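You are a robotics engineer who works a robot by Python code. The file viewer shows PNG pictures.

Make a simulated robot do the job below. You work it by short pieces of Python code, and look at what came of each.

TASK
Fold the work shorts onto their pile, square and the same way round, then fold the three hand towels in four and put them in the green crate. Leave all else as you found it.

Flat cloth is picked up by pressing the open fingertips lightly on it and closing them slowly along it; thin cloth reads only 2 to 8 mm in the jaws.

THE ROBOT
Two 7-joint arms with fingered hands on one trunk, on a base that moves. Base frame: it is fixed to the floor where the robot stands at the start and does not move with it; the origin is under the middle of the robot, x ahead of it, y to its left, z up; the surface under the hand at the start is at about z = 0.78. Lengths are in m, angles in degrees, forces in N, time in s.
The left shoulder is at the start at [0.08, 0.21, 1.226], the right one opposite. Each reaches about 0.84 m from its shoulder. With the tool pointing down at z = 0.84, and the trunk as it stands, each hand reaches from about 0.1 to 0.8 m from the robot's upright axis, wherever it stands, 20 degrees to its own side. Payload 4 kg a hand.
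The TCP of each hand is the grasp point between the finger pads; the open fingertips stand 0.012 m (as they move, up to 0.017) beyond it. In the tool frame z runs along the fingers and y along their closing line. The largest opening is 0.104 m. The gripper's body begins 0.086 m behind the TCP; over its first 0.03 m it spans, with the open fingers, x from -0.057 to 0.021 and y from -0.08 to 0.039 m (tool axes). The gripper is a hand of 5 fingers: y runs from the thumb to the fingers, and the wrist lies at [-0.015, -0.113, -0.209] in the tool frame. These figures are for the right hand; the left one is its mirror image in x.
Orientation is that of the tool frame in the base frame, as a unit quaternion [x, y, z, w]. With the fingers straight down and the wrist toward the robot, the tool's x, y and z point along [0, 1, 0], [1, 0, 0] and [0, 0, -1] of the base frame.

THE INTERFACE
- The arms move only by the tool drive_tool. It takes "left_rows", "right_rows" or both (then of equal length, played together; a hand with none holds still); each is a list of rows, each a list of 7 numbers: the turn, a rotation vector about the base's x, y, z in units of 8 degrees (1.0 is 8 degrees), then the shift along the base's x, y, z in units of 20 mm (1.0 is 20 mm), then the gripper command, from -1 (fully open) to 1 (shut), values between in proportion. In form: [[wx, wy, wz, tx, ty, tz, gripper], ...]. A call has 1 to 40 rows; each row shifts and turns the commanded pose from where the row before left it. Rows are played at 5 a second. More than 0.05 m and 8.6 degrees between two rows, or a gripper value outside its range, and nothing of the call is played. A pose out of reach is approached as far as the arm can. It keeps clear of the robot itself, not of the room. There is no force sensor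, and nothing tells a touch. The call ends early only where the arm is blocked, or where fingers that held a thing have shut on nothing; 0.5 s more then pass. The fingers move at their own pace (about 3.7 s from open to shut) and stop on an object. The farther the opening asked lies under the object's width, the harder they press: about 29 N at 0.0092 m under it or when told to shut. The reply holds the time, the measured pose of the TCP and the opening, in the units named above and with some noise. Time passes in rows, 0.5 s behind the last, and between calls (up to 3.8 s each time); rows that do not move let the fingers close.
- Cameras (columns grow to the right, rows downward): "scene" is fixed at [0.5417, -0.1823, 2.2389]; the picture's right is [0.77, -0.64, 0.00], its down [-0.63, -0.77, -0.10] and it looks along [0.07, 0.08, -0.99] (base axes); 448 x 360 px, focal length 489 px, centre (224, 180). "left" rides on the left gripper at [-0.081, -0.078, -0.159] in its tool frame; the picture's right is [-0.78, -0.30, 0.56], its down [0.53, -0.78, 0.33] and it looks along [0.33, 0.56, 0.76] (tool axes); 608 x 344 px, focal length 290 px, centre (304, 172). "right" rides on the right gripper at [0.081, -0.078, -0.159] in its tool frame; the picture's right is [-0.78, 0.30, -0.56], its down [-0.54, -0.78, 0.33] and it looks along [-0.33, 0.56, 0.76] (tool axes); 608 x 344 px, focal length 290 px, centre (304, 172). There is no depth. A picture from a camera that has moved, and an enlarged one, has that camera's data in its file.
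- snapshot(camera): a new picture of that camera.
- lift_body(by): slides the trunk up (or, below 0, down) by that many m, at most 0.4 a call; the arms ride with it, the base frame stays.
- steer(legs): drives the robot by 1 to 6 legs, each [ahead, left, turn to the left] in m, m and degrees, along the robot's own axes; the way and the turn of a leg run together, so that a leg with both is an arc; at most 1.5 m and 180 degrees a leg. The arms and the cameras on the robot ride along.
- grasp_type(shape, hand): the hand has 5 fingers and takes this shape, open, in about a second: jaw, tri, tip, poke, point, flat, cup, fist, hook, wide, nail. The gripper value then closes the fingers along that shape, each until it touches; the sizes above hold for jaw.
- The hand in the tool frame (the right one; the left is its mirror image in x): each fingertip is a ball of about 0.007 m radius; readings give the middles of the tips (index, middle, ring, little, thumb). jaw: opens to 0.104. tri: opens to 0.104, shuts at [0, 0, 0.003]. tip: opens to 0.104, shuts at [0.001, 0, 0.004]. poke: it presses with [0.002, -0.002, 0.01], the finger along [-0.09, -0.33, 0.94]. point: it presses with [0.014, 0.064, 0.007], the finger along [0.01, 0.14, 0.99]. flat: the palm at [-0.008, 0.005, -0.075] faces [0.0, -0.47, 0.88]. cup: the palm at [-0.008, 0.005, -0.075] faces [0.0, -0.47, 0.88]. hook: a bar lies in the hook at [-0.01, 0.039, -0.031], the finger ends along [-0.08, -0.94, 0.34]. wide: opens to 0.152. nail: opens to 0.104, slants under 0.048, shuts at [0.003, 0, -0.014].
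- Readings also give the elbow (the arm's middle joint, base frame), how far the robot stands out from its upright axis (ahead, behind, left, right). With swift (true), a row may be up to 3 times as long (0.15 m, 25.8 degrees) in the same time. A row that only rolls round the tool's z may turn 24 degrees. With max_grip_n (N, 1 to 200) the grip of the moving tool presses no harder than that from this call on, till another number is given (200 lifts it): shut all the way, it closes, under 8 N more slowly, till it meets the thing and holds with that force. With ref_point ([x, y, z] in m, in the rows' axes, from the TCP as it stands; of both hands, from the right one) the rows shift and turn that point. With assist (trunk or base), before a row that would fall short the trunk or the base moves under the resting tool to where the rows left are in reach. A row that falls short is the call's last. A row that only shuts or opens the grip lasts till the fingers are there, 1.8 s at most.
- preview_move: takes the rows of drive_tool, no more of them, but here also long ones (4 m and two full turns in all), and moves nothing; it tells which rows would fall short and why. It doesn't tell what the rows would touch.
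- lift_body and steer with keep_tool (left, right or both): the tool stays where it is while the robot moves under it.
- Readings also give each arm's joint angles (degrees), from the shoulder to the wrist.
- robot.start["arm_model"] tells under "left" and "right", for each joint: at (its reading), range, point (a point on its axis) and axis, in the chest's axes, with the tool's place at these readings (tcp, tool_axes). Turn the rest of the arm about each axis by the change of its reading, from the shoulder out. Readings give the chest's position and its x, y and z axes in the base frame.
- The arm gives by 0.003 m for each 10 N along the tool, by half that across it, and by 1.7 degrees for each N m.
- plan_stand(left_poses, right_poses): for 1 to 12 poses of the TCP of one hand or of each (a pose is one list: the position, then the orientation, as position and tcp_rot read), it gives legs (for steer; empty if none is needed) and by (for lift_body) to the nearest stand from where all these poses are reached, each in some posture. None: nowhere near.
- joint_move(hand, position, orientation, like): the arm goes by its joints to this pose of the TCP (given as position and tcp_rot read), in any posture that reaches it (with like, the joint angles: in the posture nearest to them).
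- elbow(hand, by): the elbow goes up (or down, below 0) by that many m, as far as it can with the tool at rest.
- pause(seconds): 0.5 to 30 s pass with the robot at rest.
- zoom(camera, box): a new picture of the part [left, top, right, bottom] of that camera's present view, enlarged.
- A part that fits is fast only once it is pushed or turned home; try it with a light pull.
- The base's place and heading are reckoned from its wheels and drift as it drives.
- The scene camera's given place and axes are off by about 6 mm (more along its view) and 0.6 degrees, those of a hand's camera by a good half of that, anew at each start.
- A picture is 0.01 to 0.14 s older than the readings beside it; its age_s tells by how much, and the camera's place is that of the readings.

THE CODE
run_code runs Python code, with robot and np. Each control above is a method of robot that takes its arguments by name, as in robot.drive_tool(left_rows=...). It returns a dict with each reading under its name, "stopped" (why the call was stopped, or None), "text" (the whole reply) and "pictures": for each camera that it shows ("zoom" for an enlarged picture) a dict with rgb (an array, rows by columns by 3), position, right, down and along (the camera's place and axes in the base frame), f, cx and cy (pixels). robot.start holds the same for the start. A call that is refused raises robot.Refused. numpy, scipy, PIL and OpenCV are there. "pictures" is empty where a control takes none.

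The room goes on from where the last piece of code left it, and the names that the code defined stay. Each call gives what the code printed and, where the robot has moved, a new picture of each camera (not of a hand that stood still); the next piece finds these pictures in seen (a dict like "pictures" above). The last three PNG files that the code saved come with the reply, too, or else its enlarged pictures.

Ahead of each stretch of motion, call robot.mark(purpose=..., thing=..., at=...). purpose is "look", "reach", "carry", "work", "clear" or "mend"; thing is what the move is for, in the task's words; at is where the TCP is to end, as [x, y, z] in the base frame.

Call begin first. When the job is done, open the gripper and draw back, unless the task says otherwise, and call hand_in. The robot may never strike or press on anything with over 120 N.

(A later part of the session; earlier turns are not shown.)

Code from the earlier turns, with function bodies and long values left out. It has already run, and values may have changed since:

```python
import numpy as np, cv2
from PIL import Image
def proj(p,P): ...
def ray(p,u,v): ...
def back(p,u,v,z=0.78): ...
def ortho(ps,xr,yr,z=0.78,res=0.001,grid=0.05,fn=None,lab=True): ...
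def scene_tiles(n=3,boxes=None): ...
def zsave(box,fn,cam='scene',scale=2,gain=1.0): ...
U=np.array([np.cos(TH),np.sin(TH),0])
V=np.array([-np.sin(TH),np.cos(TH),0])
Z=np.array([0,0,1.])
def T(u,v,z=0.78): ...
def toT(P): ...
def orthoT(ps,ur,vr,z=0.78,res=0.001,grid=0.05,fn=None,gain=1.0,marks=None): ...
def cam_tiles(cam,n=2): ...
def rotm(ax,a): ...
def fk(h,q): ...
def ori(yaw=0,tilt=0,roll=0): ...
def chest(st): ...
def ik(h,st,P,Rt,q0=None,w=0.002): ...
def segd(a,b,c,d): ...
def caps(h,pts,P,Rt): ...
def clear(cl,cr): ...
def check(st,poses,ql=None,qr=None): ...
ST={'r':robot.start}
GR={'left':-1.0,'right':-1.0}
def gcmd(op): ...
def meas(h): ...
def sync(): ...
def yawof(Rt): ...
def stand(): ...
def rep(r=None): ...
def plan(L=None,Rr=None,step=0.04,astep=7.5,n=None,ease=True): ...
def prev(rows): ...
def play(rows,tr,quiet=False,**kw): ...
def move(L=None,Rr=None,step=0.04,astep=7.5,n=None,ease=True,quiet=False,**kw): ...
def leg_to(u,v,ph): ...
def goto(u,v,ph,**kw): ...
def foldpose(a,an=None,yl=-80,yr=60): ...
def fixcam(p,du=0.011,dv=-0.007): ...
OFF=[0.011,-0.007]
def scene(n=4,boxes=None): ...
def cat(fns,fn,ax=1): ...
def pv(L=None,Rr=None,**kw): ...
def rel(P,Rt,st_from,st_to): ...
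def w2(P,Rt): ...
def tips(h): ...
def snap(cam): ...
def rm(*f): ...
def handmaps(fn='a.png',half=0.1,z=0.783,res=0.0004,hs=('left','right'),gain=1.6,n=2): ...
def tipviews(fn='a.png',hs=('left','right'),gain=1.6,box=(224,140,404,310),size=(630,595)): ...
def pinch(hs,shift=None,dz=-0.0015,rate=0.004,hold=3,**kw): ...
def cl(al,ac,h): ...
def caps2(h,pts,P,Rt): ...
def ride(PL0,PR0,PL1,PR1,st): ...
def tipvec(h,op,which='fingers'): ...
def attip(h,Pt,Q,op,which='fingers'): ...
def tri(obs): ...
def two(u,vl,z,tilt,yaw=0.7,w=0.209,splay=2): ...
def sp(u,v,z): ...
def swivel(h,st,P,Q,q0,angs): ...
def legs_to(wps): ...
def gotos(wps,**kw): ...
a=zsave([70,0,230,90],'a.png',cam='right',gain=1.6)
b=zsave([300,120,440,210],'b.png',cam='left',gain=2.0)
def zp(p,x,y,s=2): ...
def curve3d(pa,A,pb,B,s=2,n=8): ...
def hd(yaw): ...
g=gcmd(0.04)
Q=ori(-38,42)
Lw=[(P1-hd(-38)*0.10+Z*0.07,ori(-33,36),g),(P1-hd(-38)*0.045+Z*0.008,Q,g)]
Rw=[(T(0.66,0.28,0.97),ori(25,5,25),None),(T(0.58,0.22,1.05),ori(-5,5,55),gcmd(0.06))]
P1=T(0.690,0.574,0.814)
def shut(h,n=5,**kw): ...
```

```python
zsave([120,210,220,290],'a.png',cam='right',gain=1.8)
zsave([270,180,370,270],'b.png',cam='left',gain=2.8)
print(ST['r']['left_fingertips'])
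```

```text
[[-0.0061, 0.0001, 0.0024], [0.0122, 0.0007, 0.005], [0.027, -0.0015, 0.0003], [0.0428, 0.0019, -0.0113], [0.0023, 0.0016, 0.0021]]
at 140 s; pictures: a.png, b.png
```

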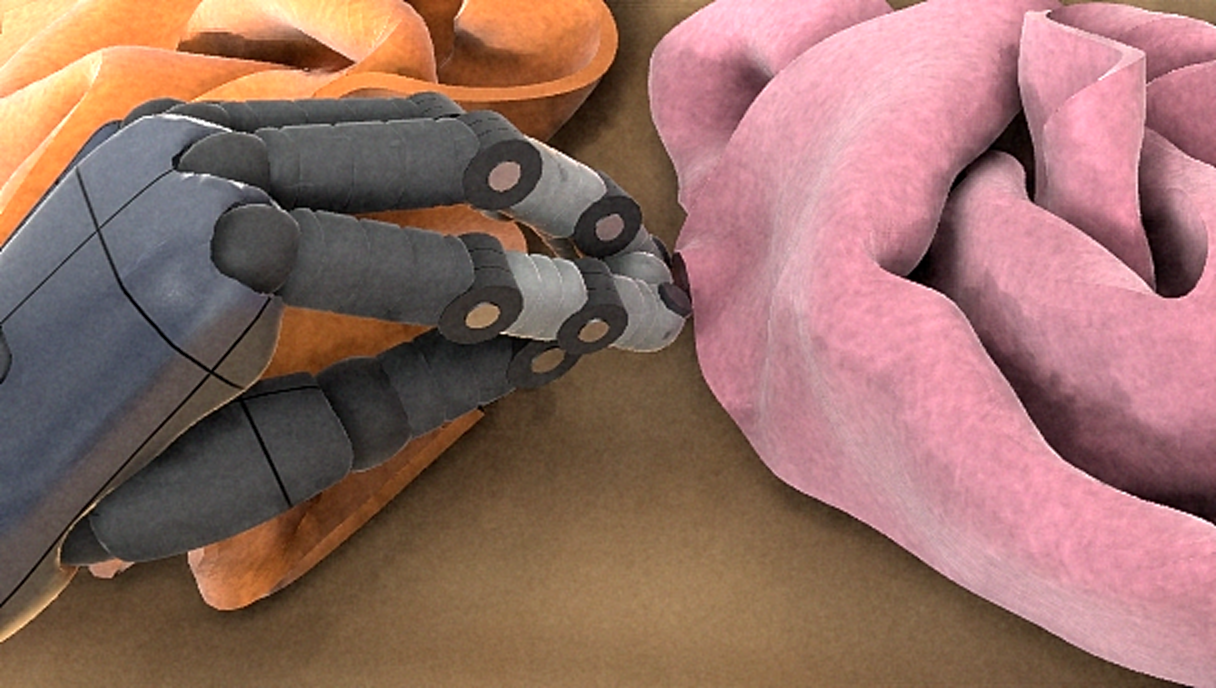

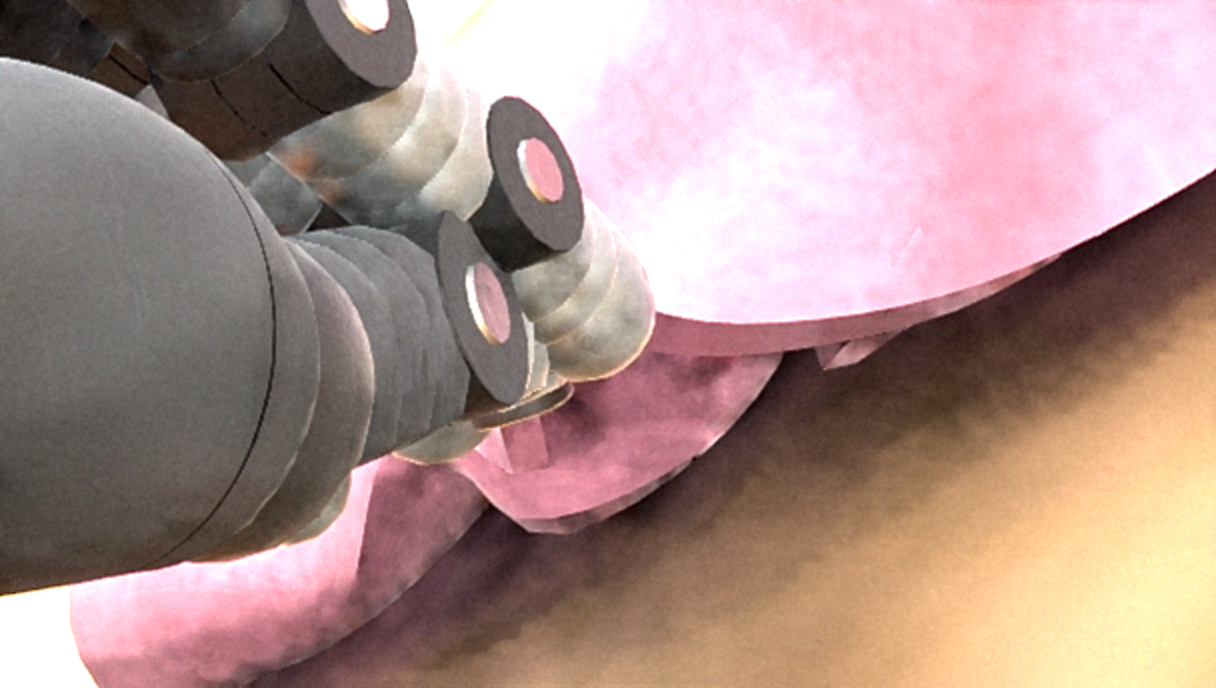

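```python
robot.mark(purpose='mend',thing='pink hand towel',at=T(0.69,0.56,0.81).tolist())
r=move(L=[(P1-hd(-38)*0.02+Z*0.012,Q,gcmd(0.045))],n=8)
a=zsave([120,200,240,290],'a.png',cam='right',gain=1.6)
b=zsave([250,130,420,290],'b.png',cam='left',gain=2.2)
print(tips('left'))
```

```text
t=142.2 stopped=None stand=[0.124 0.382 9.3   1.31 ]
  left T [0.6749 0.5853 0.8258] err [ 0.6 -1.  -0.2] yaw -38 z [ 0.53 -0.41 -0.74] open 0.0432 q [-3, 21, 29, 44, 79, -64, -115] elb [0.26 0.6  1.02]
  right T [0.5798 0.2199 1.0499] err [-0.2 -0.1 -0.1] yaw -9 z [ 0.16  0.81 -0.57] open 0.0609 q [8, -3, 33, 117, 60, -82, 6] elb [0.2  0.2  1.01]
[[0.69052307 0.56560476 0.84266265]
 [0.70062469 0.57953905 0.84248169]
 [0.7089727  0.59241179 0.84580186]
 [0.71281768 0.60811662 0.85605976]
 [0.65912393 0.59719795 0.80313147]]
at 142 s; pictures: scene, left, a.png, b.png
```

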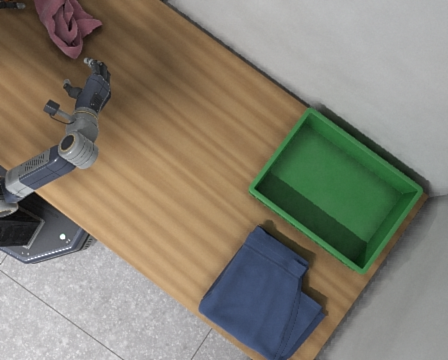

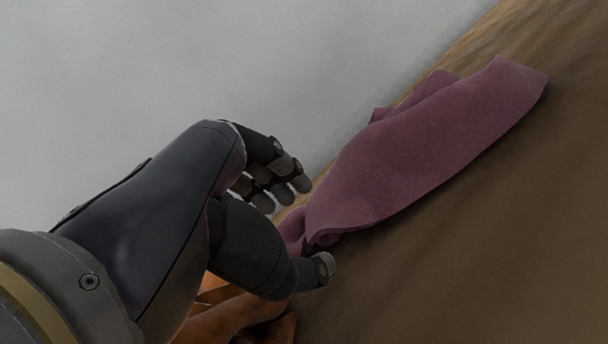

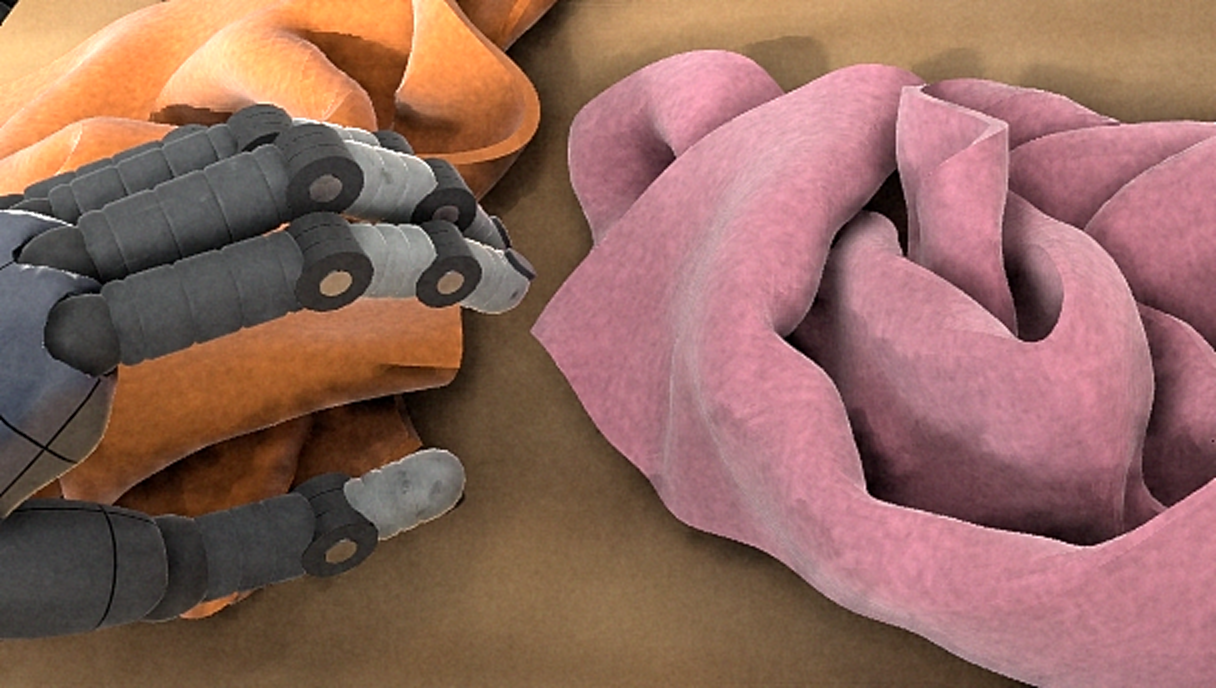

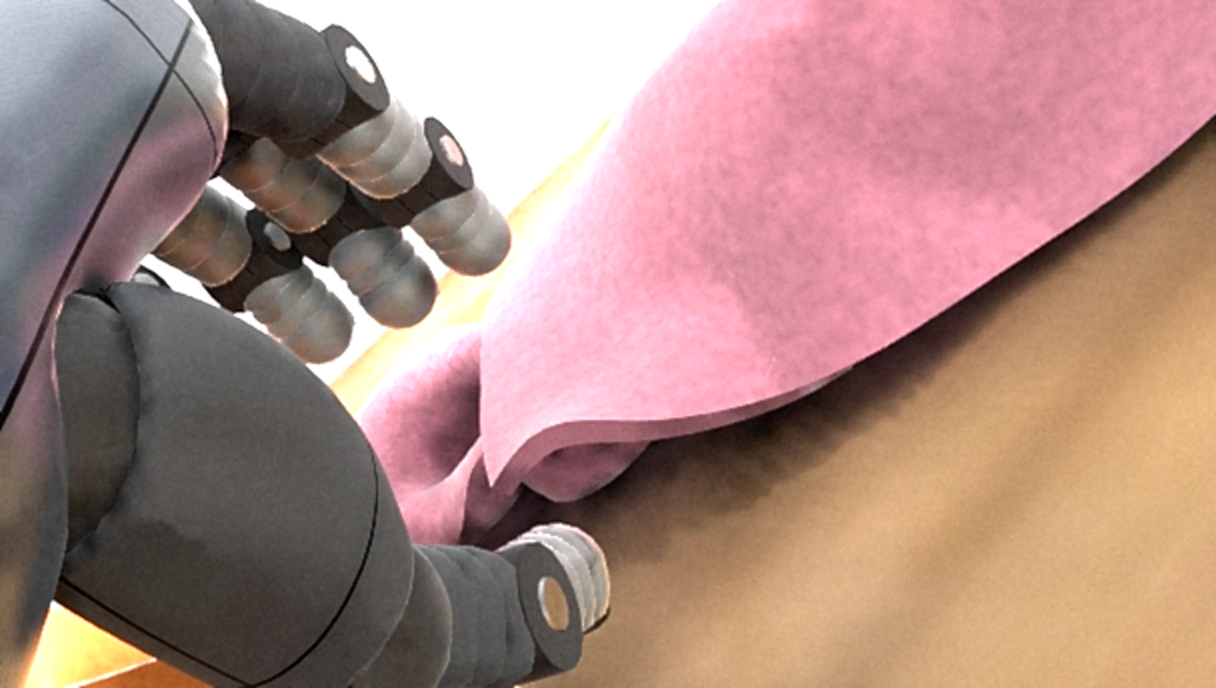

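```python
print('corner',tri([zp(a,531,331),zp(b,492,486)]))
print('near edge'); _=curve3d(a,[(531,331),(580,400),(650,475),(685,520),(770,555)],b,[(492,486),(515,450),(560,424),(640,420),(750,402),(860,365),(1000,275)],n=7)
print('far edge'); _=curve3d(a,[(531,331),(597,245),(680,157)],b,[(492,486),(482,430),(480,340),(500,280),(560,190)],n=5)
for z in (0.782,0.79,0.80): print(z,toT(back(b,560/2,500/2,z)),toT(back(b,645/2,445/2,z)),toT(back(b,470/2,535/2,z)))
print('index tip seen',tri([zp(a,502,285),zp(b,478,240)]),'thumb',tri([zp(a,435,478),zp(b,570,565)]))
```

```text
corner (array([0.69915442, 0.58919555, 0.80841232]), [0.0027, 0.0027])
near edge
[0.699 0.589 0.808] 0.0027
[0.688 0.574 0.809] 0.0001
[0.681 0.564 0.802] 0.0001
[0.673 0.553 0.796] 0.0
[0.664 0.54  0.792] 0.0
[0.659 0.526 0.79 ] 0.0
[0.655 0.511 0.787] 0.0001
far edge
[0.695 0.581 0.819] 0.0
[0.705 0.572 0.824] 0.0
[0.718 0.569 0.821] 0.0013
[0.732 0.566 0.818] 0.002
[0.746 0.563 0.814] 0.0027
0.782 [0.72659044 0.57459814 0.782     ] [0.71583492 0.55670932 0.782     ] [0.74663906 0.59019519 0.782     ]
0.79 [0.70951517 0.57803792 0.79      ] [0.69955635 0.56147419 0.79      ] [0.7280787  0.59247963 0.79      ]
0.8 [0.68817108 0.58233764 0.8       ] [0.67920814 0.56743028 0.8       ] [0.70487826 0.59533518 0.8       ]
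index tip seen (array([0.69160891, 0.56543048, 0.84378091]), [0.0026, 0.0026]) thumb (array([0.65939987, 0.59475873, 0.80857584]), [0.0031, 0.0031])
at 142 s; pictures: none, as the robot has not moved
```

```python
op=0.05; Q=ori(-28,47)
Pt=T(0.699,0.570,0.7885)
r=move(L=[(attip('left',Pt-hd(-22)*0.035+Z*0.001,Q,op,'thumb'),Q,gcmd(op)),(attip('left',Pt,Q,op,'thumb'),Q,gcmd(op))],step=0.01,astep=4)
print(tips('left'))
a=zsave([120,200,240,290],'a.png',cam='right',gain=1.6)
b=zsave([250,130,420,290],'b.png',cam='left',gain=2.2)
```

```text
t=144.4 stopped=None stand=[0.124 0.382 9.3   1.31 ]
  left T [0.7165 0.5595 0.8144] err [ 0.2 -1.3  0.5] yaw -28 z [ 0.64 -0.35 -0.68] open 0.0476 q [-11, 24, 34, 34, 95, -53, -129] elb [0.28 0.59 1.03]
  right T [0.5795 0.2197 1.0501] err [-0.5 -0.3  0.1] yaw -9 z [ 0.16  0.81 -0.57] open 0.0609 q [8, -3, 33, 117, 60, -82, 6] elb [0.2  0.2  1.01]
[[0.73525812 0.54214294 0.83538345]
 [0.74360609 0.55763687 0.8350843 ]
 [0.74899827 0.57415734 0.83836279]
 [0.74978571 0.5906624  0.84639167]
 [0.69991407 0.56883292 0.78745295]]
at 144 s; pictures: scene, left, a.png, b.png
```

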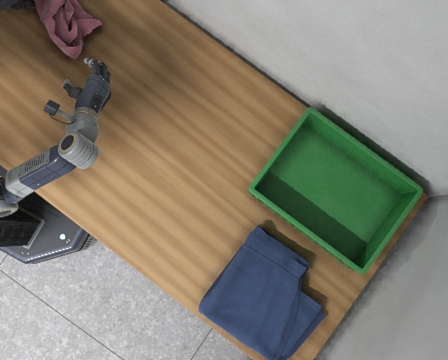

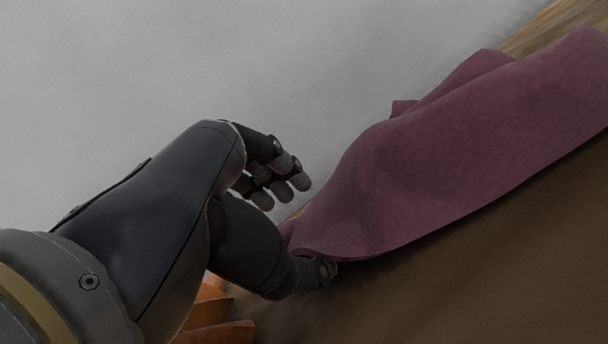

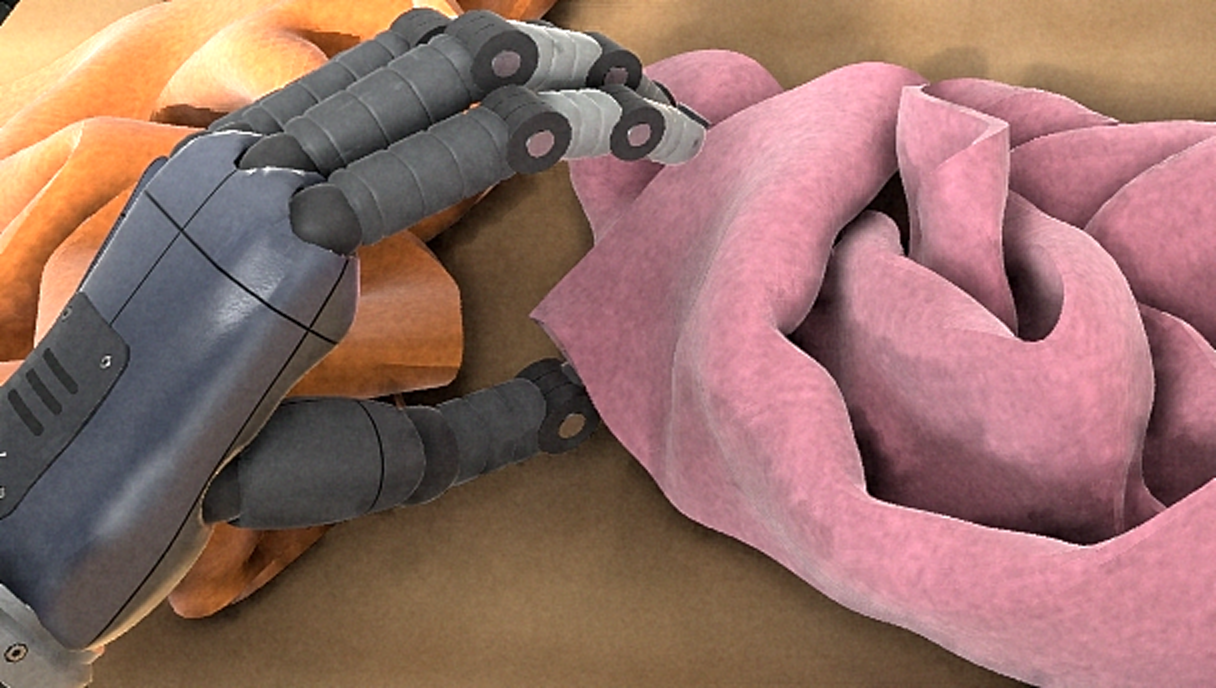

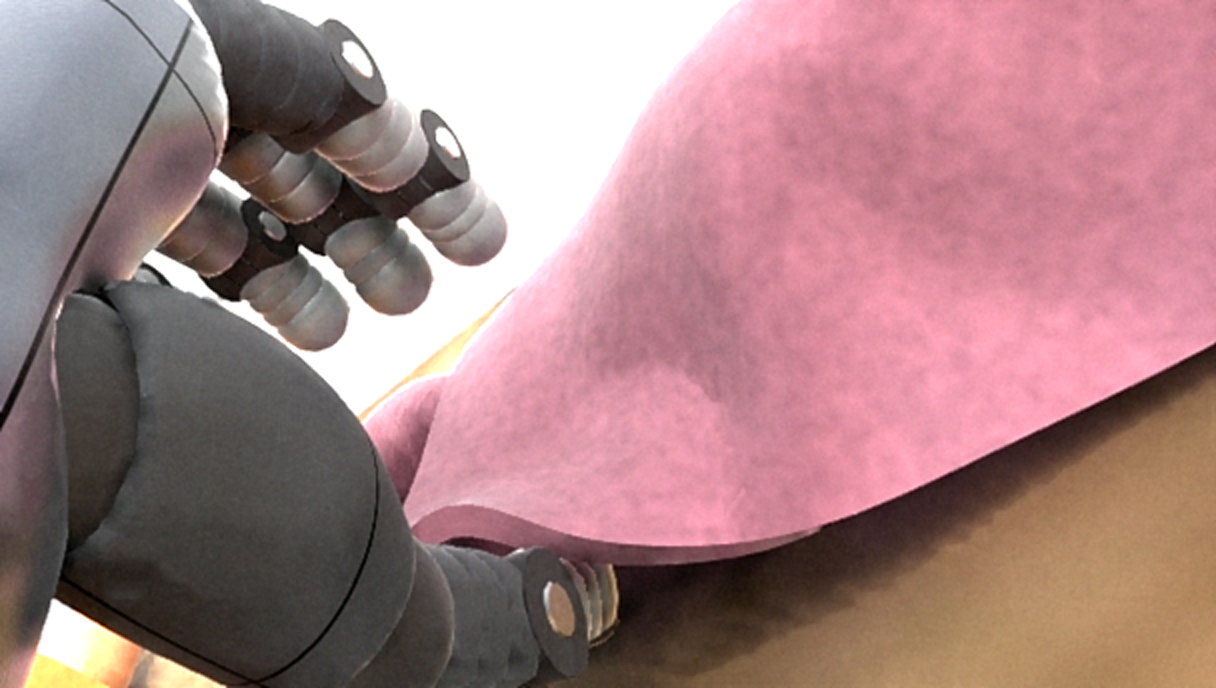

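```python
robot.mark(purpose='work',thing='pink hand towel',at=T(0.704,0.568,0.811).tolist())
r=move(L=[(T(0.704,0.568,0.811),Q,gcmd(0.013))],n=8,ease=False,quiet=True)
r=shut('left',1,max_grip_n=20)
print(ST['r']['left_fingertips'])
a=zsave([120,200,240,290],'a.png',cam='right',gain=1.6)
b=zsave([250,150,400,290],'b.png',cam='left',gain=2.2)
```

```text
t=148.1 stopped=None stand=[0.124 0.382 9.3   1.31 ]
  left T [0.7043 0.5665 0.8116] err [ 0.3 -1.5  0.6] yaw -28 z [ 0.64 -0.35 -0.68] open 0.0054 q [-11, 22, 35, 36, 95, -54, -129] elb [0.27 0.59 1.03]
  right T [0.5798 0.2198 1.0499] err [-0.2 -0.2 -0.1] yaw -9 z [ 0.16  0.81 -0.57] open 0.0609 q [8, -3, 33, 117, 60, -82, 6] elb [0.2  0.2  1.01]
[[-0.0044, 0.0118, 0.0039], [0.012, 0.0106, 0.0032], [0.027, 0.0054, -0.001], [0.0431, 0.008, -0.0115], [-0.0003, -0.0042, 0.0006]]
at 148 s; pictures: scene, left, a.png, b.png
```

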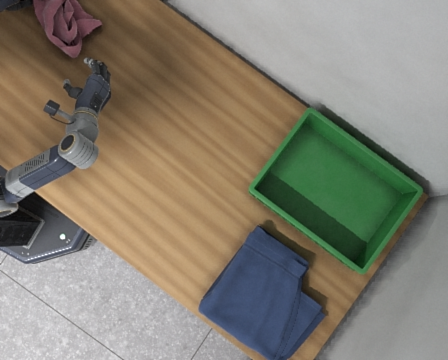

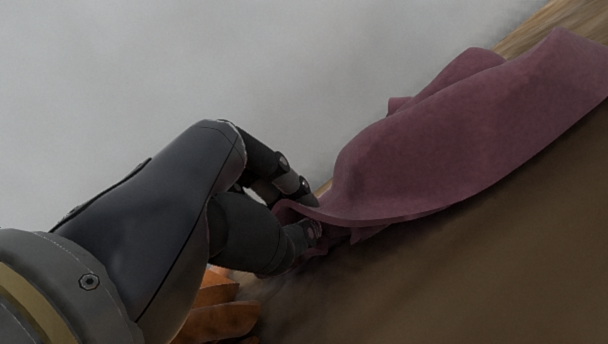

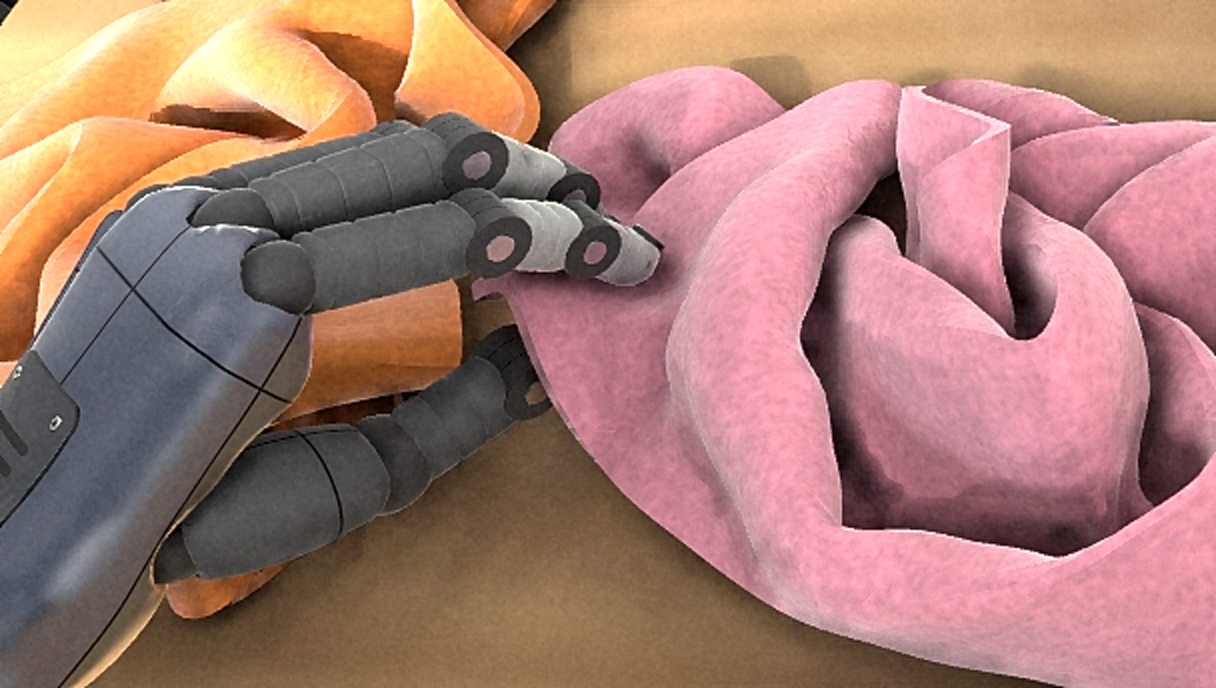

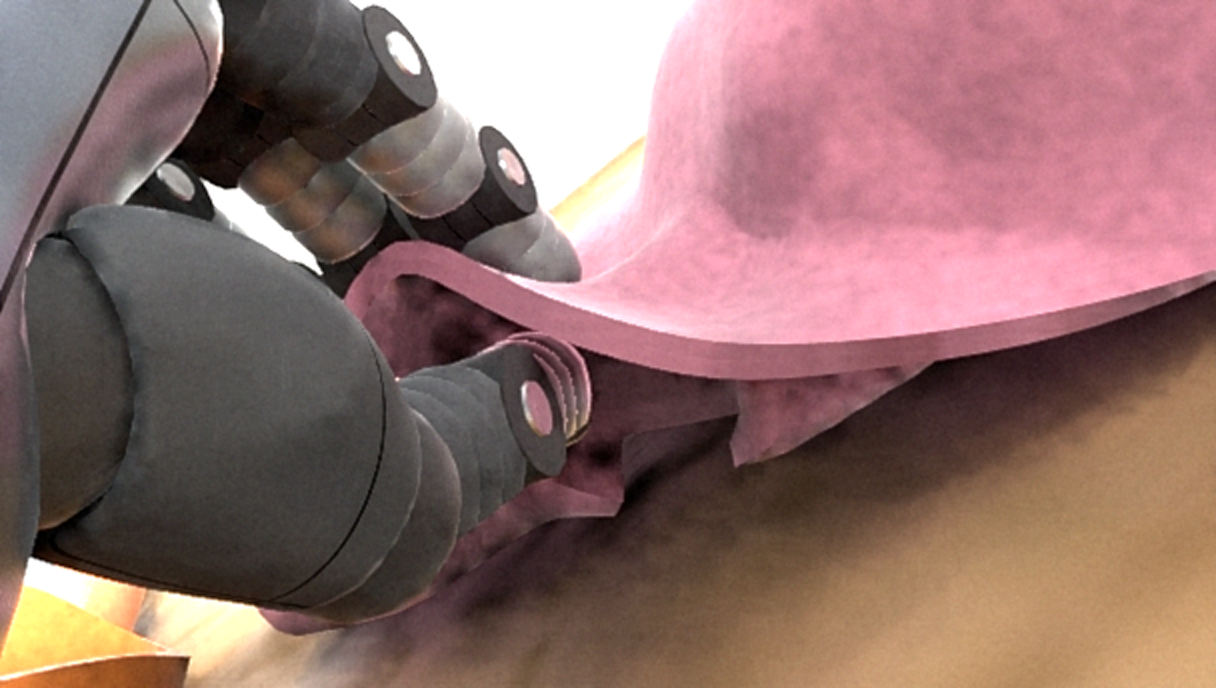

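```python
Lw=[(T(0.69,0.555,0.92),ori(-25,45),None),(T(0.65,0.51,1.15),ori(-18,45),None),(T(0.64,0.48,1.37),ori(-12,50),None)]
r=pv(Lw)
robot.mark(purpose='work',thing='pink hand towel',at=Lw[-1][0].tolist())
r=move(Lw,step=0.035)
```

```text
17 rows: every row is in reach
t=153.0 stopped=None stand=[0.124 0.382 9.3   1.31 ]
  left T [0.6403 0.479  1.37  ] err [ 0.3 -1.   0. ] yaw -12 z [ 0.75 -0.16 -0.64] open 0.0051 q [-37, 56, 15, 119, -8, -85, -11] elb [0.38 0.49 1.12]
  right T [0.58   0.2193 1.0498] err [-0.  -0.7 -0.2] yaw -9 z [ 0.16  0.81 -0.57] open 0.0609 q [8, -3, 33, 117, 60, -82, 6] elb [0.2  0.2  1.01]
at 153 s; pictures: scene, left
```

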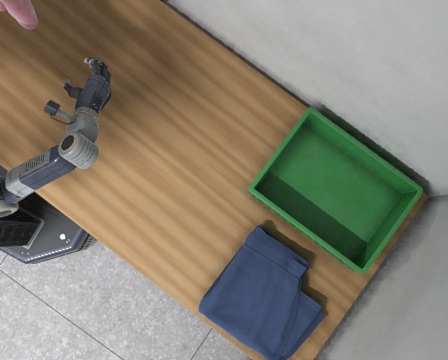

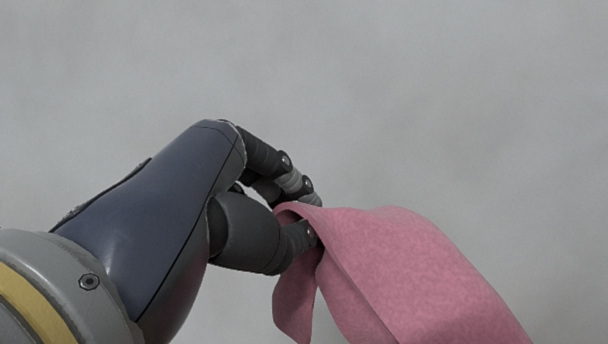

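```python
def big(cam,fn,s=2,gain=1.3):
    ps=cam_tiles(cam,2); W,H=608,344
    p=snap(cam); out=np.zeros((H*s,W*s,3),np.uint8)
    for q in ps:
        k=q['f']/p['f']; x0=p['cx']-q['cx']/k; y0=p['cy']-q['cy']/k
        M=np.array([[s/k,0,s*x0+0.5*s/k-0.5],[0,s/k,s*y0+0.5*s/k-0.5]])
        im=cv2.warpAffine(np.ascontiguousarray(q['rgb']),M,(W*s,H*s),flags=cv2.INTER_CUBIC); m=cv2.warpAffine(np.ones(q['rgb'].shape[:2],np.uint8),M,(W*s,H*s),flags=cv2.INTER_NEAREST)
        m=cv2.erode(m,np.ones((3,3),np.uint8))>0
        out[m]=im[m]
    Image.fromarray(np.clip(out*float(gain),0,255).astype(np.uint8)).save(fn); return p
pr=big('right','a.png'); pl=big('left','b.png')
```

```text
at 156 s; pictures: a.png, b.png
```

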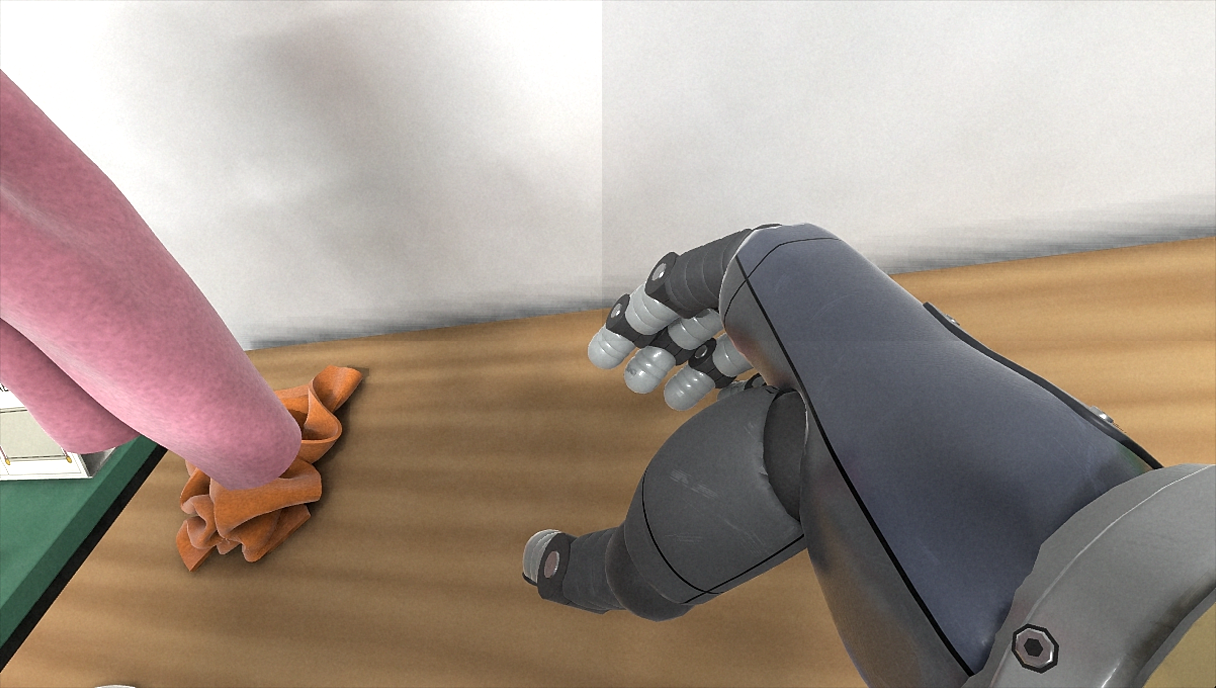

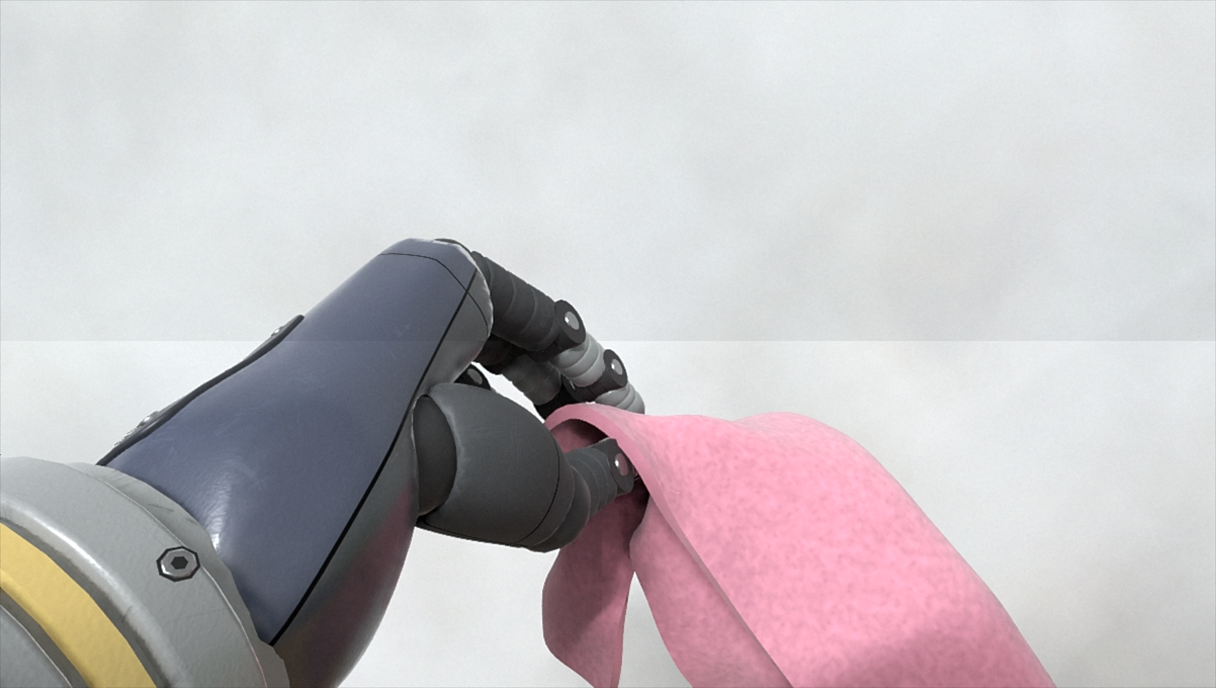

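```python
robot.mark(purpose='carry',thing='pink hand towel',at=T(0.56,0.16,1.28).tolist())
r=goto(0.03,0.07,0)
Lw=[(T(0.57,0.17,1.29),ori(-15,45),None)]; Rw=[(T(0.51,-0.11,1.13),ori(-3,0,85),None)]
r=pv(Lw,Rw)
if 'every row' in r['text']: r=move(Lw,Rw,step=0.02,astep=5)
```

```text
leg [-0.119 -0.303 -9.3  ]
t=158.3 stopped=None stand=[0.026 0.07  0.2   1.31 ]
  left T [0.5533 0.0885 1.3698] err [0. 0. 0.] yaw -21 z [ 0.72 -0.27 -0.64] open 0.0051 q [-37, 56, 15, 119, -7, -85, -12] elb [0.3  0.14 1.12]
  right T [ 0.4547 -0.1592  1.0498] err [0. 0. 0.] yaw -18 z [ 0.28  0.77 -0.57] open 0.0609 q [8, -3, 33, 117, 60, -82, 6] elb [ 0.08 -0.12  1.01]
7 rows: every row is in reach
t=160.8 stopped=None stand=[0.026 0.07  0.2   1.31 ]
  left T [0.5696 0.1709 1.2901] err [-0.4  0.9  0.1] yaw -15 z [ 0.68 -0.18 -0.71] open 0.0048 q [-29, 42, 23, 124, 2, -82, -16] elb [0.27 0.18 1.08]
  right T [ 0.5103 -0.1093  1.1303] err [0.3 0.7 0.3] yaw -3 z [ 0.05  0.99 -0.09] open 0.0609 q [6, 15, 32, 97, 78, -91, 16] elb [ 0.17 -0.14  1.02]
at 161 s; pictures: scene, right, left
```

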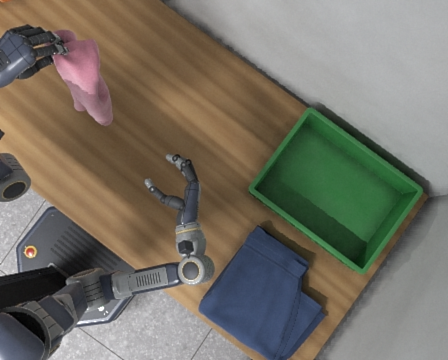

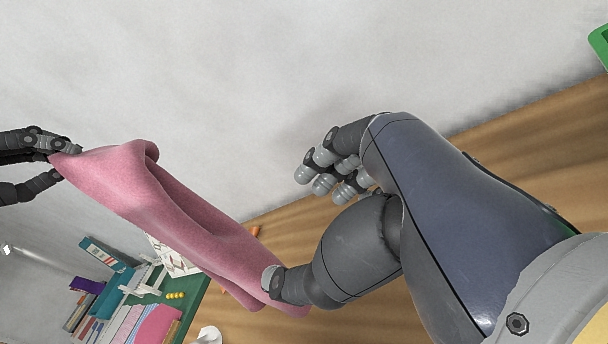

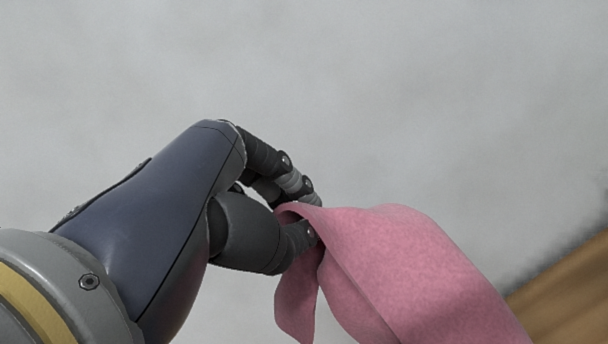

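```python
pz=zsave([0,0,330,344],'a.png',cam='right',gain=1.2)
sz=zsave([40,0,170,130],'b.png',gain=1.1)
pr=snap('right'); pl=snap('left')
```

```text
at 164 s; pictures: a.png, b.png
```

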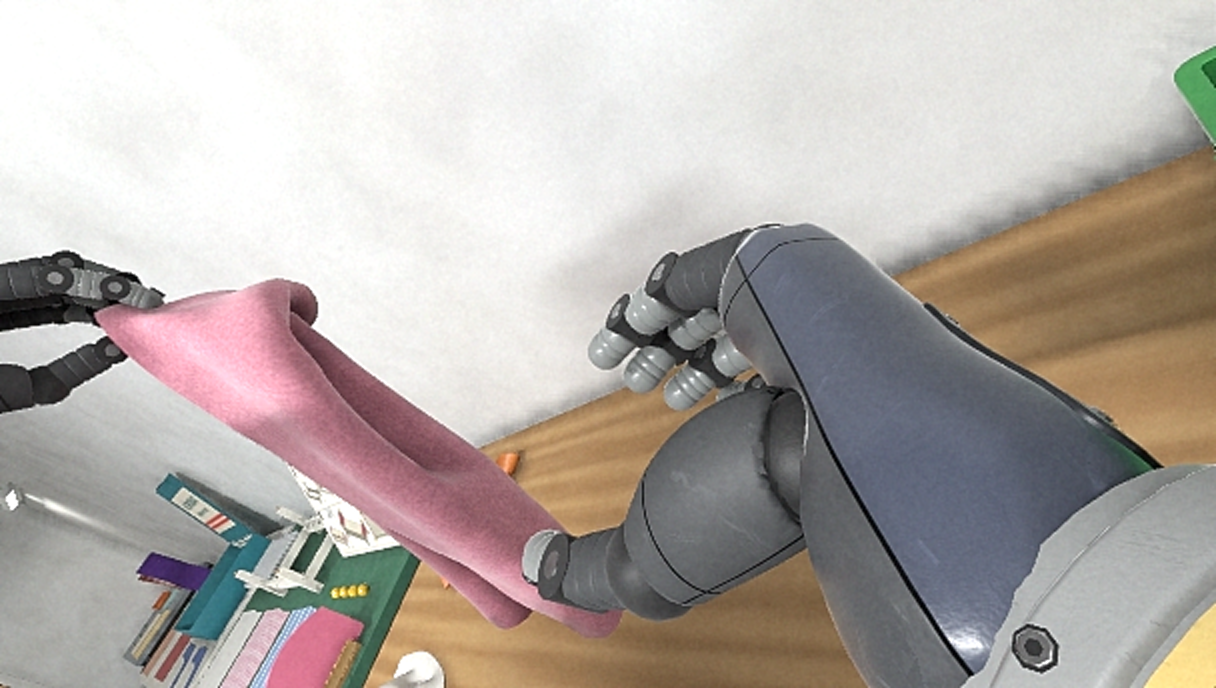

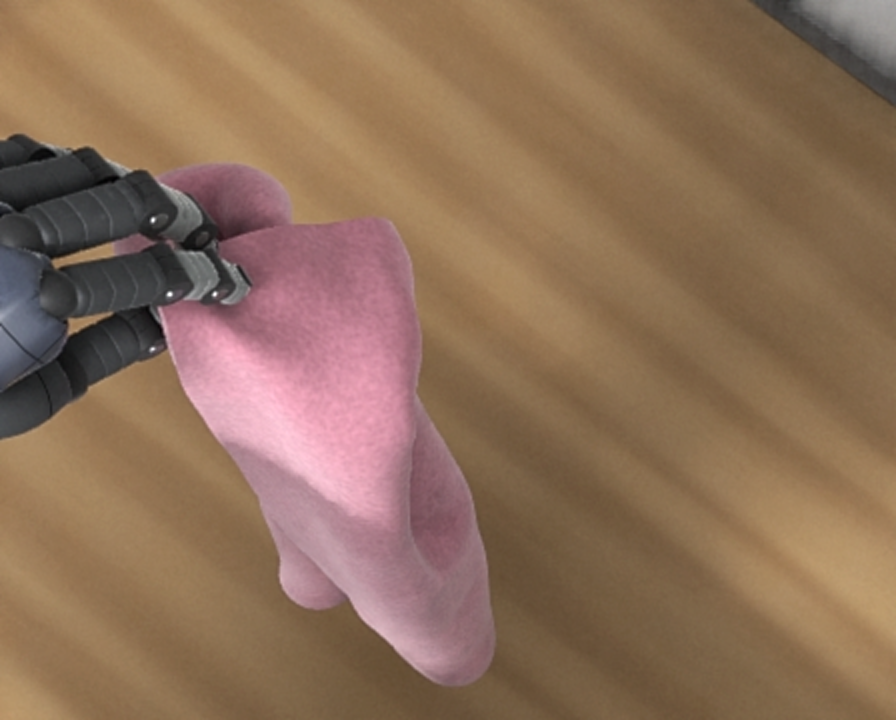

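```python
sz=fixcam(sz,*OFF)
print('low1',tri([zp(pz,607,632),zp(sz,455,684)])); print('low2',tri([zp(pz,510,627),zp(sz,318,606)]))
print('nose',tri([zp(pz,278,281),zp(sz,388,222)]))
print('index',toT(back(sz,232/2,287/2,tips('left')[0][2])),tips('left')[0])
a=zsave([230,180,420,344],'a.png',cam='left',gain=1.5)
b=zsave([20,110,200,250],'b.png',cam='right',gain=1.3)
```

```text
low1 (array([0.52697771, 0.12819821, 0.9184993 ]), [0.0074, 0.0074])
low2 (array([0.51393862, 0.1879277 , 0.96757018]), [0.0089, 0.0089])
nose (array([0.63940055, 0.15160129, 1.25220285]), [0.0071, 0.0071])
index [0.58580639 0.15777555 1.29588102] [0.57908298 0.15996881 1.29588102]
at 164 s; pictures: a.png, b.png
```

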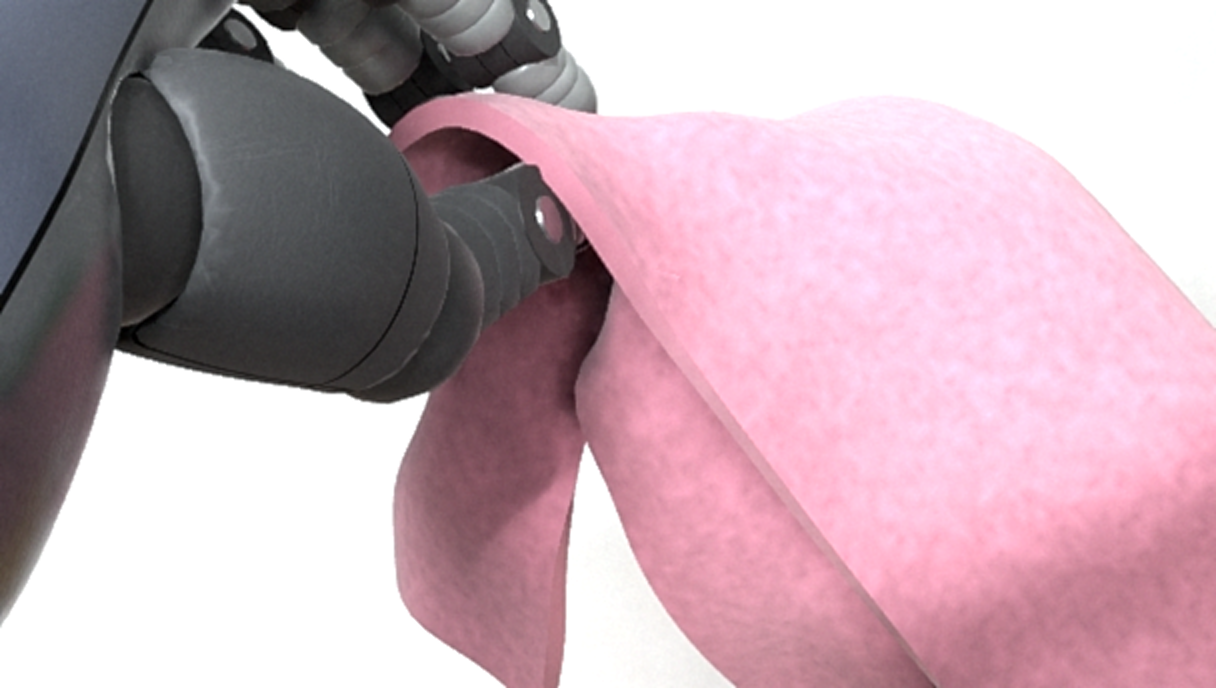

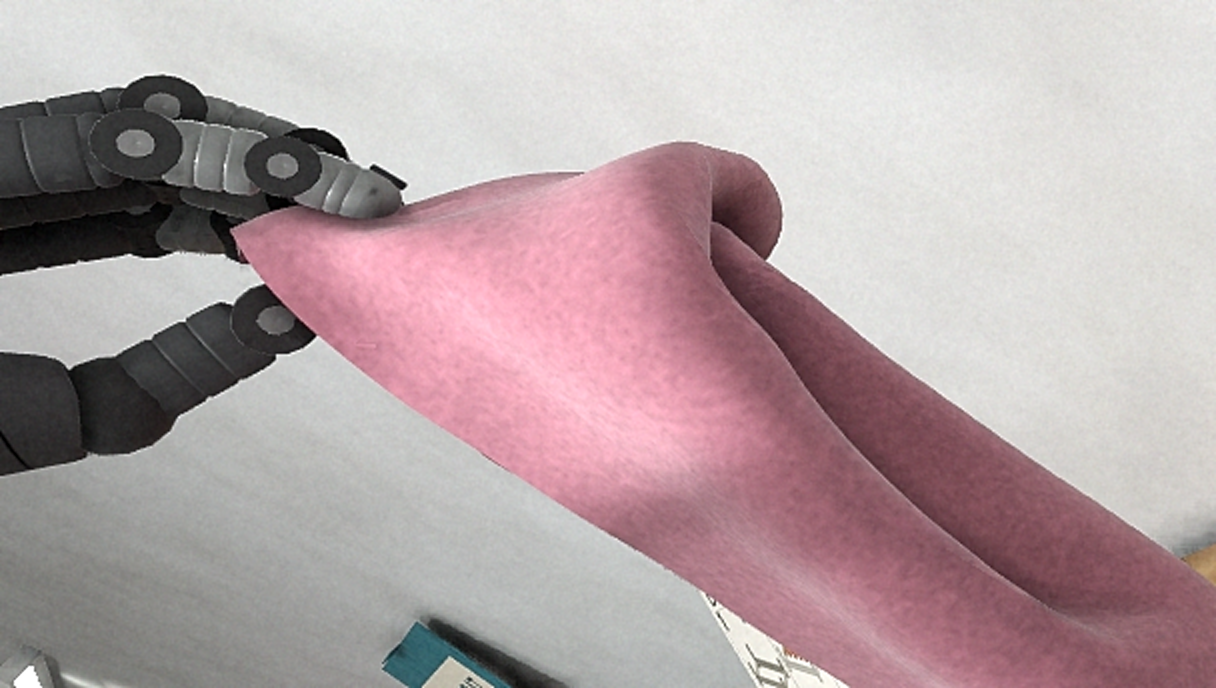

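```python
OFF=[0.003,-0.005]
robot.mark(purpose='reach',thing='pink hand towel',at=T(0.525,0.12,1.0).tolist())
Lw=[(T(0.57,0.17,1.36),ori(-15,45),None)]; Rw=[(T(0.49,0.0,1.0),ori(-5,0,82),None)]
r=pv(Lw,Rw)
if 'every row' in r['text']: r=move(Lw,Rw,step=0.025,astep=5)
```

```text
7 rows: every row is in reach
t=166.2 stopped=None stand=[0.026 0.07  0.2   1.309]
  left T [0.5698 0.1717 1.3599] err [-0.2  1.7 -0.1] yaw -15 z [ 0.68 -0.18 -0.71] open 0.0048 q [-27, 59, 20, 119, -4, -94, -17] elb [0.33 0.16 1.14]
  right T [0.4901 0.0011 0.9998] err [ 0.1  1.1 -0.2] yaw -5 z [ 0.08  0.99 -0.14] open 0.0609 q [-8, -6, 20, 92, 86, -59, -5] elb [ 0.06 -0.14  1.01]
at 166 s; pictures: scene, right, left
```

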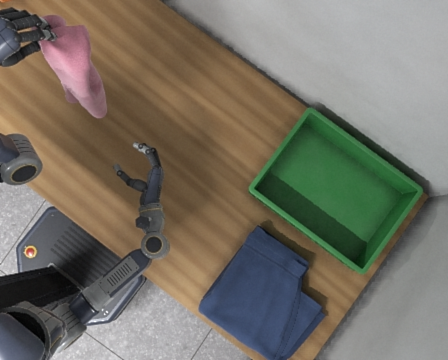

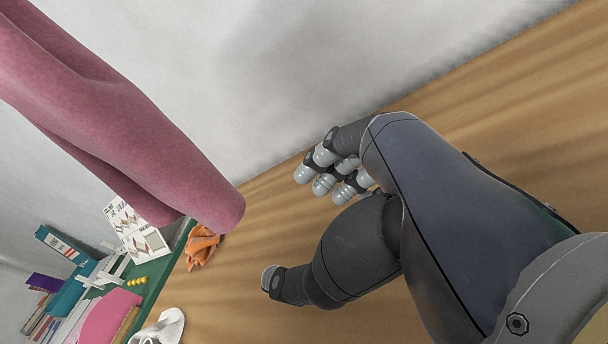

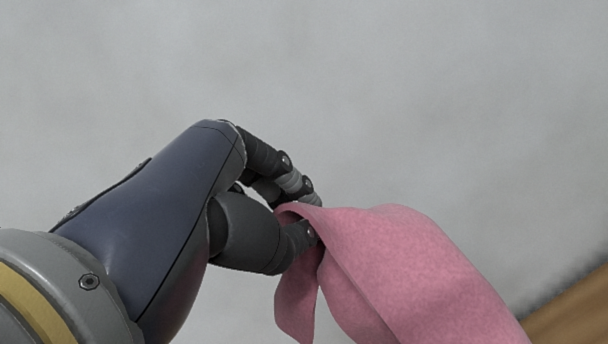

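```python
pz=zsave([0,60,360,264],'a.png',cam='right',gain=1.2)
sz=fixcam(zsave([50,40,140,130],'b.png',gain=1.1),*OFF)
```

```text
at 167 s; pictures: a.png, b.png
```

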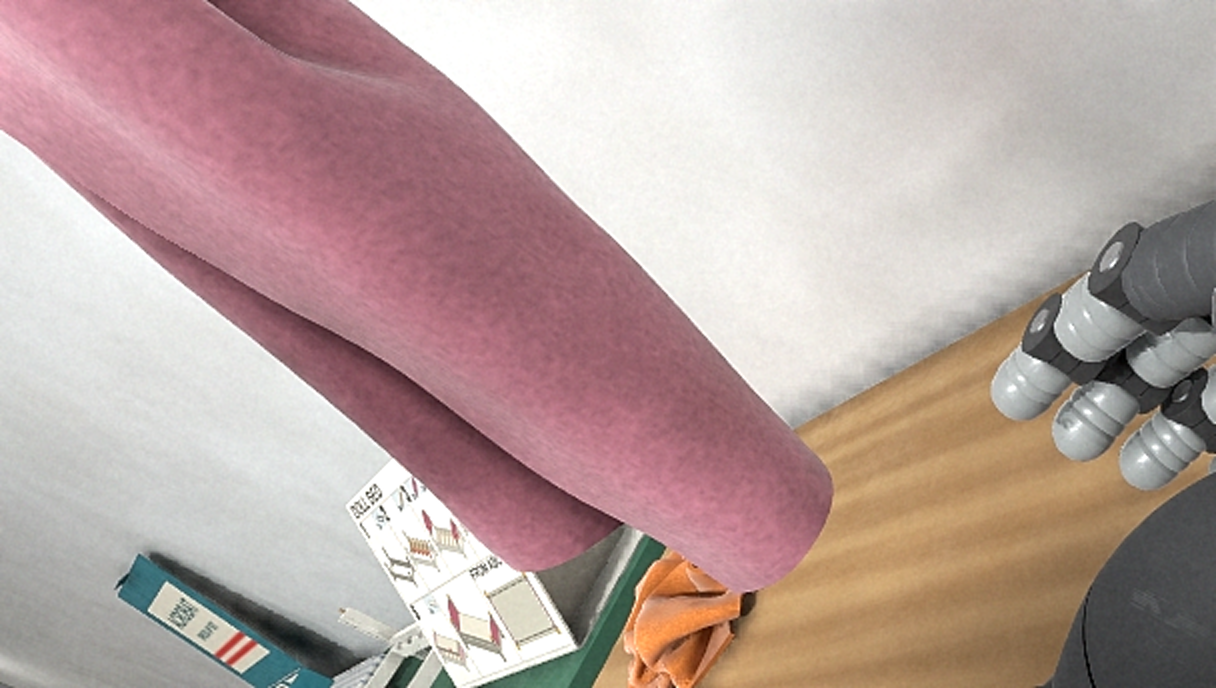

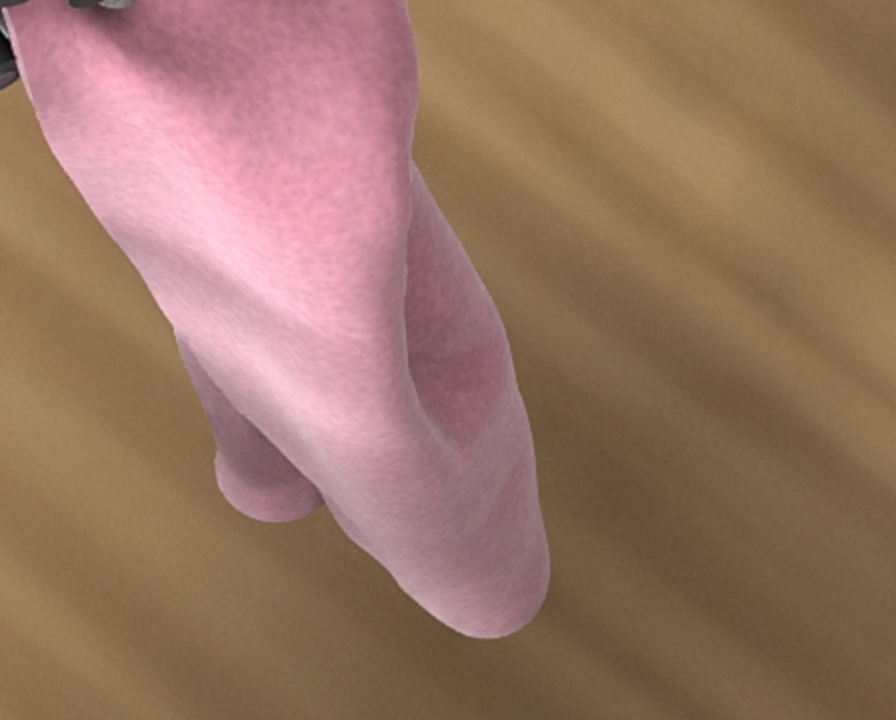

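```python
Lw=[(T(0.58,0.30,1.27),ori(-50,40),None),(T(0.58,0.33,1.17),ori(-75,32),None),(T(0.58,0.20,1.06),ori(-75,28),None),(T(0.58,0.03,0.92),ori(-75,22),None),(T(0.58,-0.10,0.825),ori(-75,15),None)]
Rw=[(T(0.47,-0.12,1.02),ori(0,5,55),None),(T(0.46,-0.25,1.02),ori(8,10,25),None),(T(0.46,-0.33,1.0),ori(15,12,5),None),(None,),(None,)]
r=pv(Lw,Rw)
robot.mark(purpose='work',thing='pink hand towel',at=Lw[-1][0].tolist())
if 'every row' in r['text']: r=move(Lw,Rw,step=0.04)
S=scene()
orthoT(S,(0.3,0.9),(-0.3,0.5),z=0.79,res=0.0007,grid=0.05,fn='a.png',gain=1.1)
```

```text
25 rows: every row is in reach
t=172.8 stopped=None stand=[0.026 0.07  0.2   1.31 ]
  left T [ 0.5798 -0.0995  0.8246] err [-0.2  0.5 -0.4] yaw -75 z [ 0.06 -0.25 -0.97] open 0.0044 q [-23, 47, -16, 22, 70, -43, -81] elb [0.3  0.21 1.09]
  right T [ 0.4602 -0.3302  0.9998] err [ 0.2 -0.2 -0.2] yaw 14 z [ 0.18  0.14 -0.97] open 0.0609 q [25, 21, 34, 100, 37, -102, -57] elb [ 0.2  -0.17  1.02]
at 173 s; pictures: scene, right, left, a.png
```

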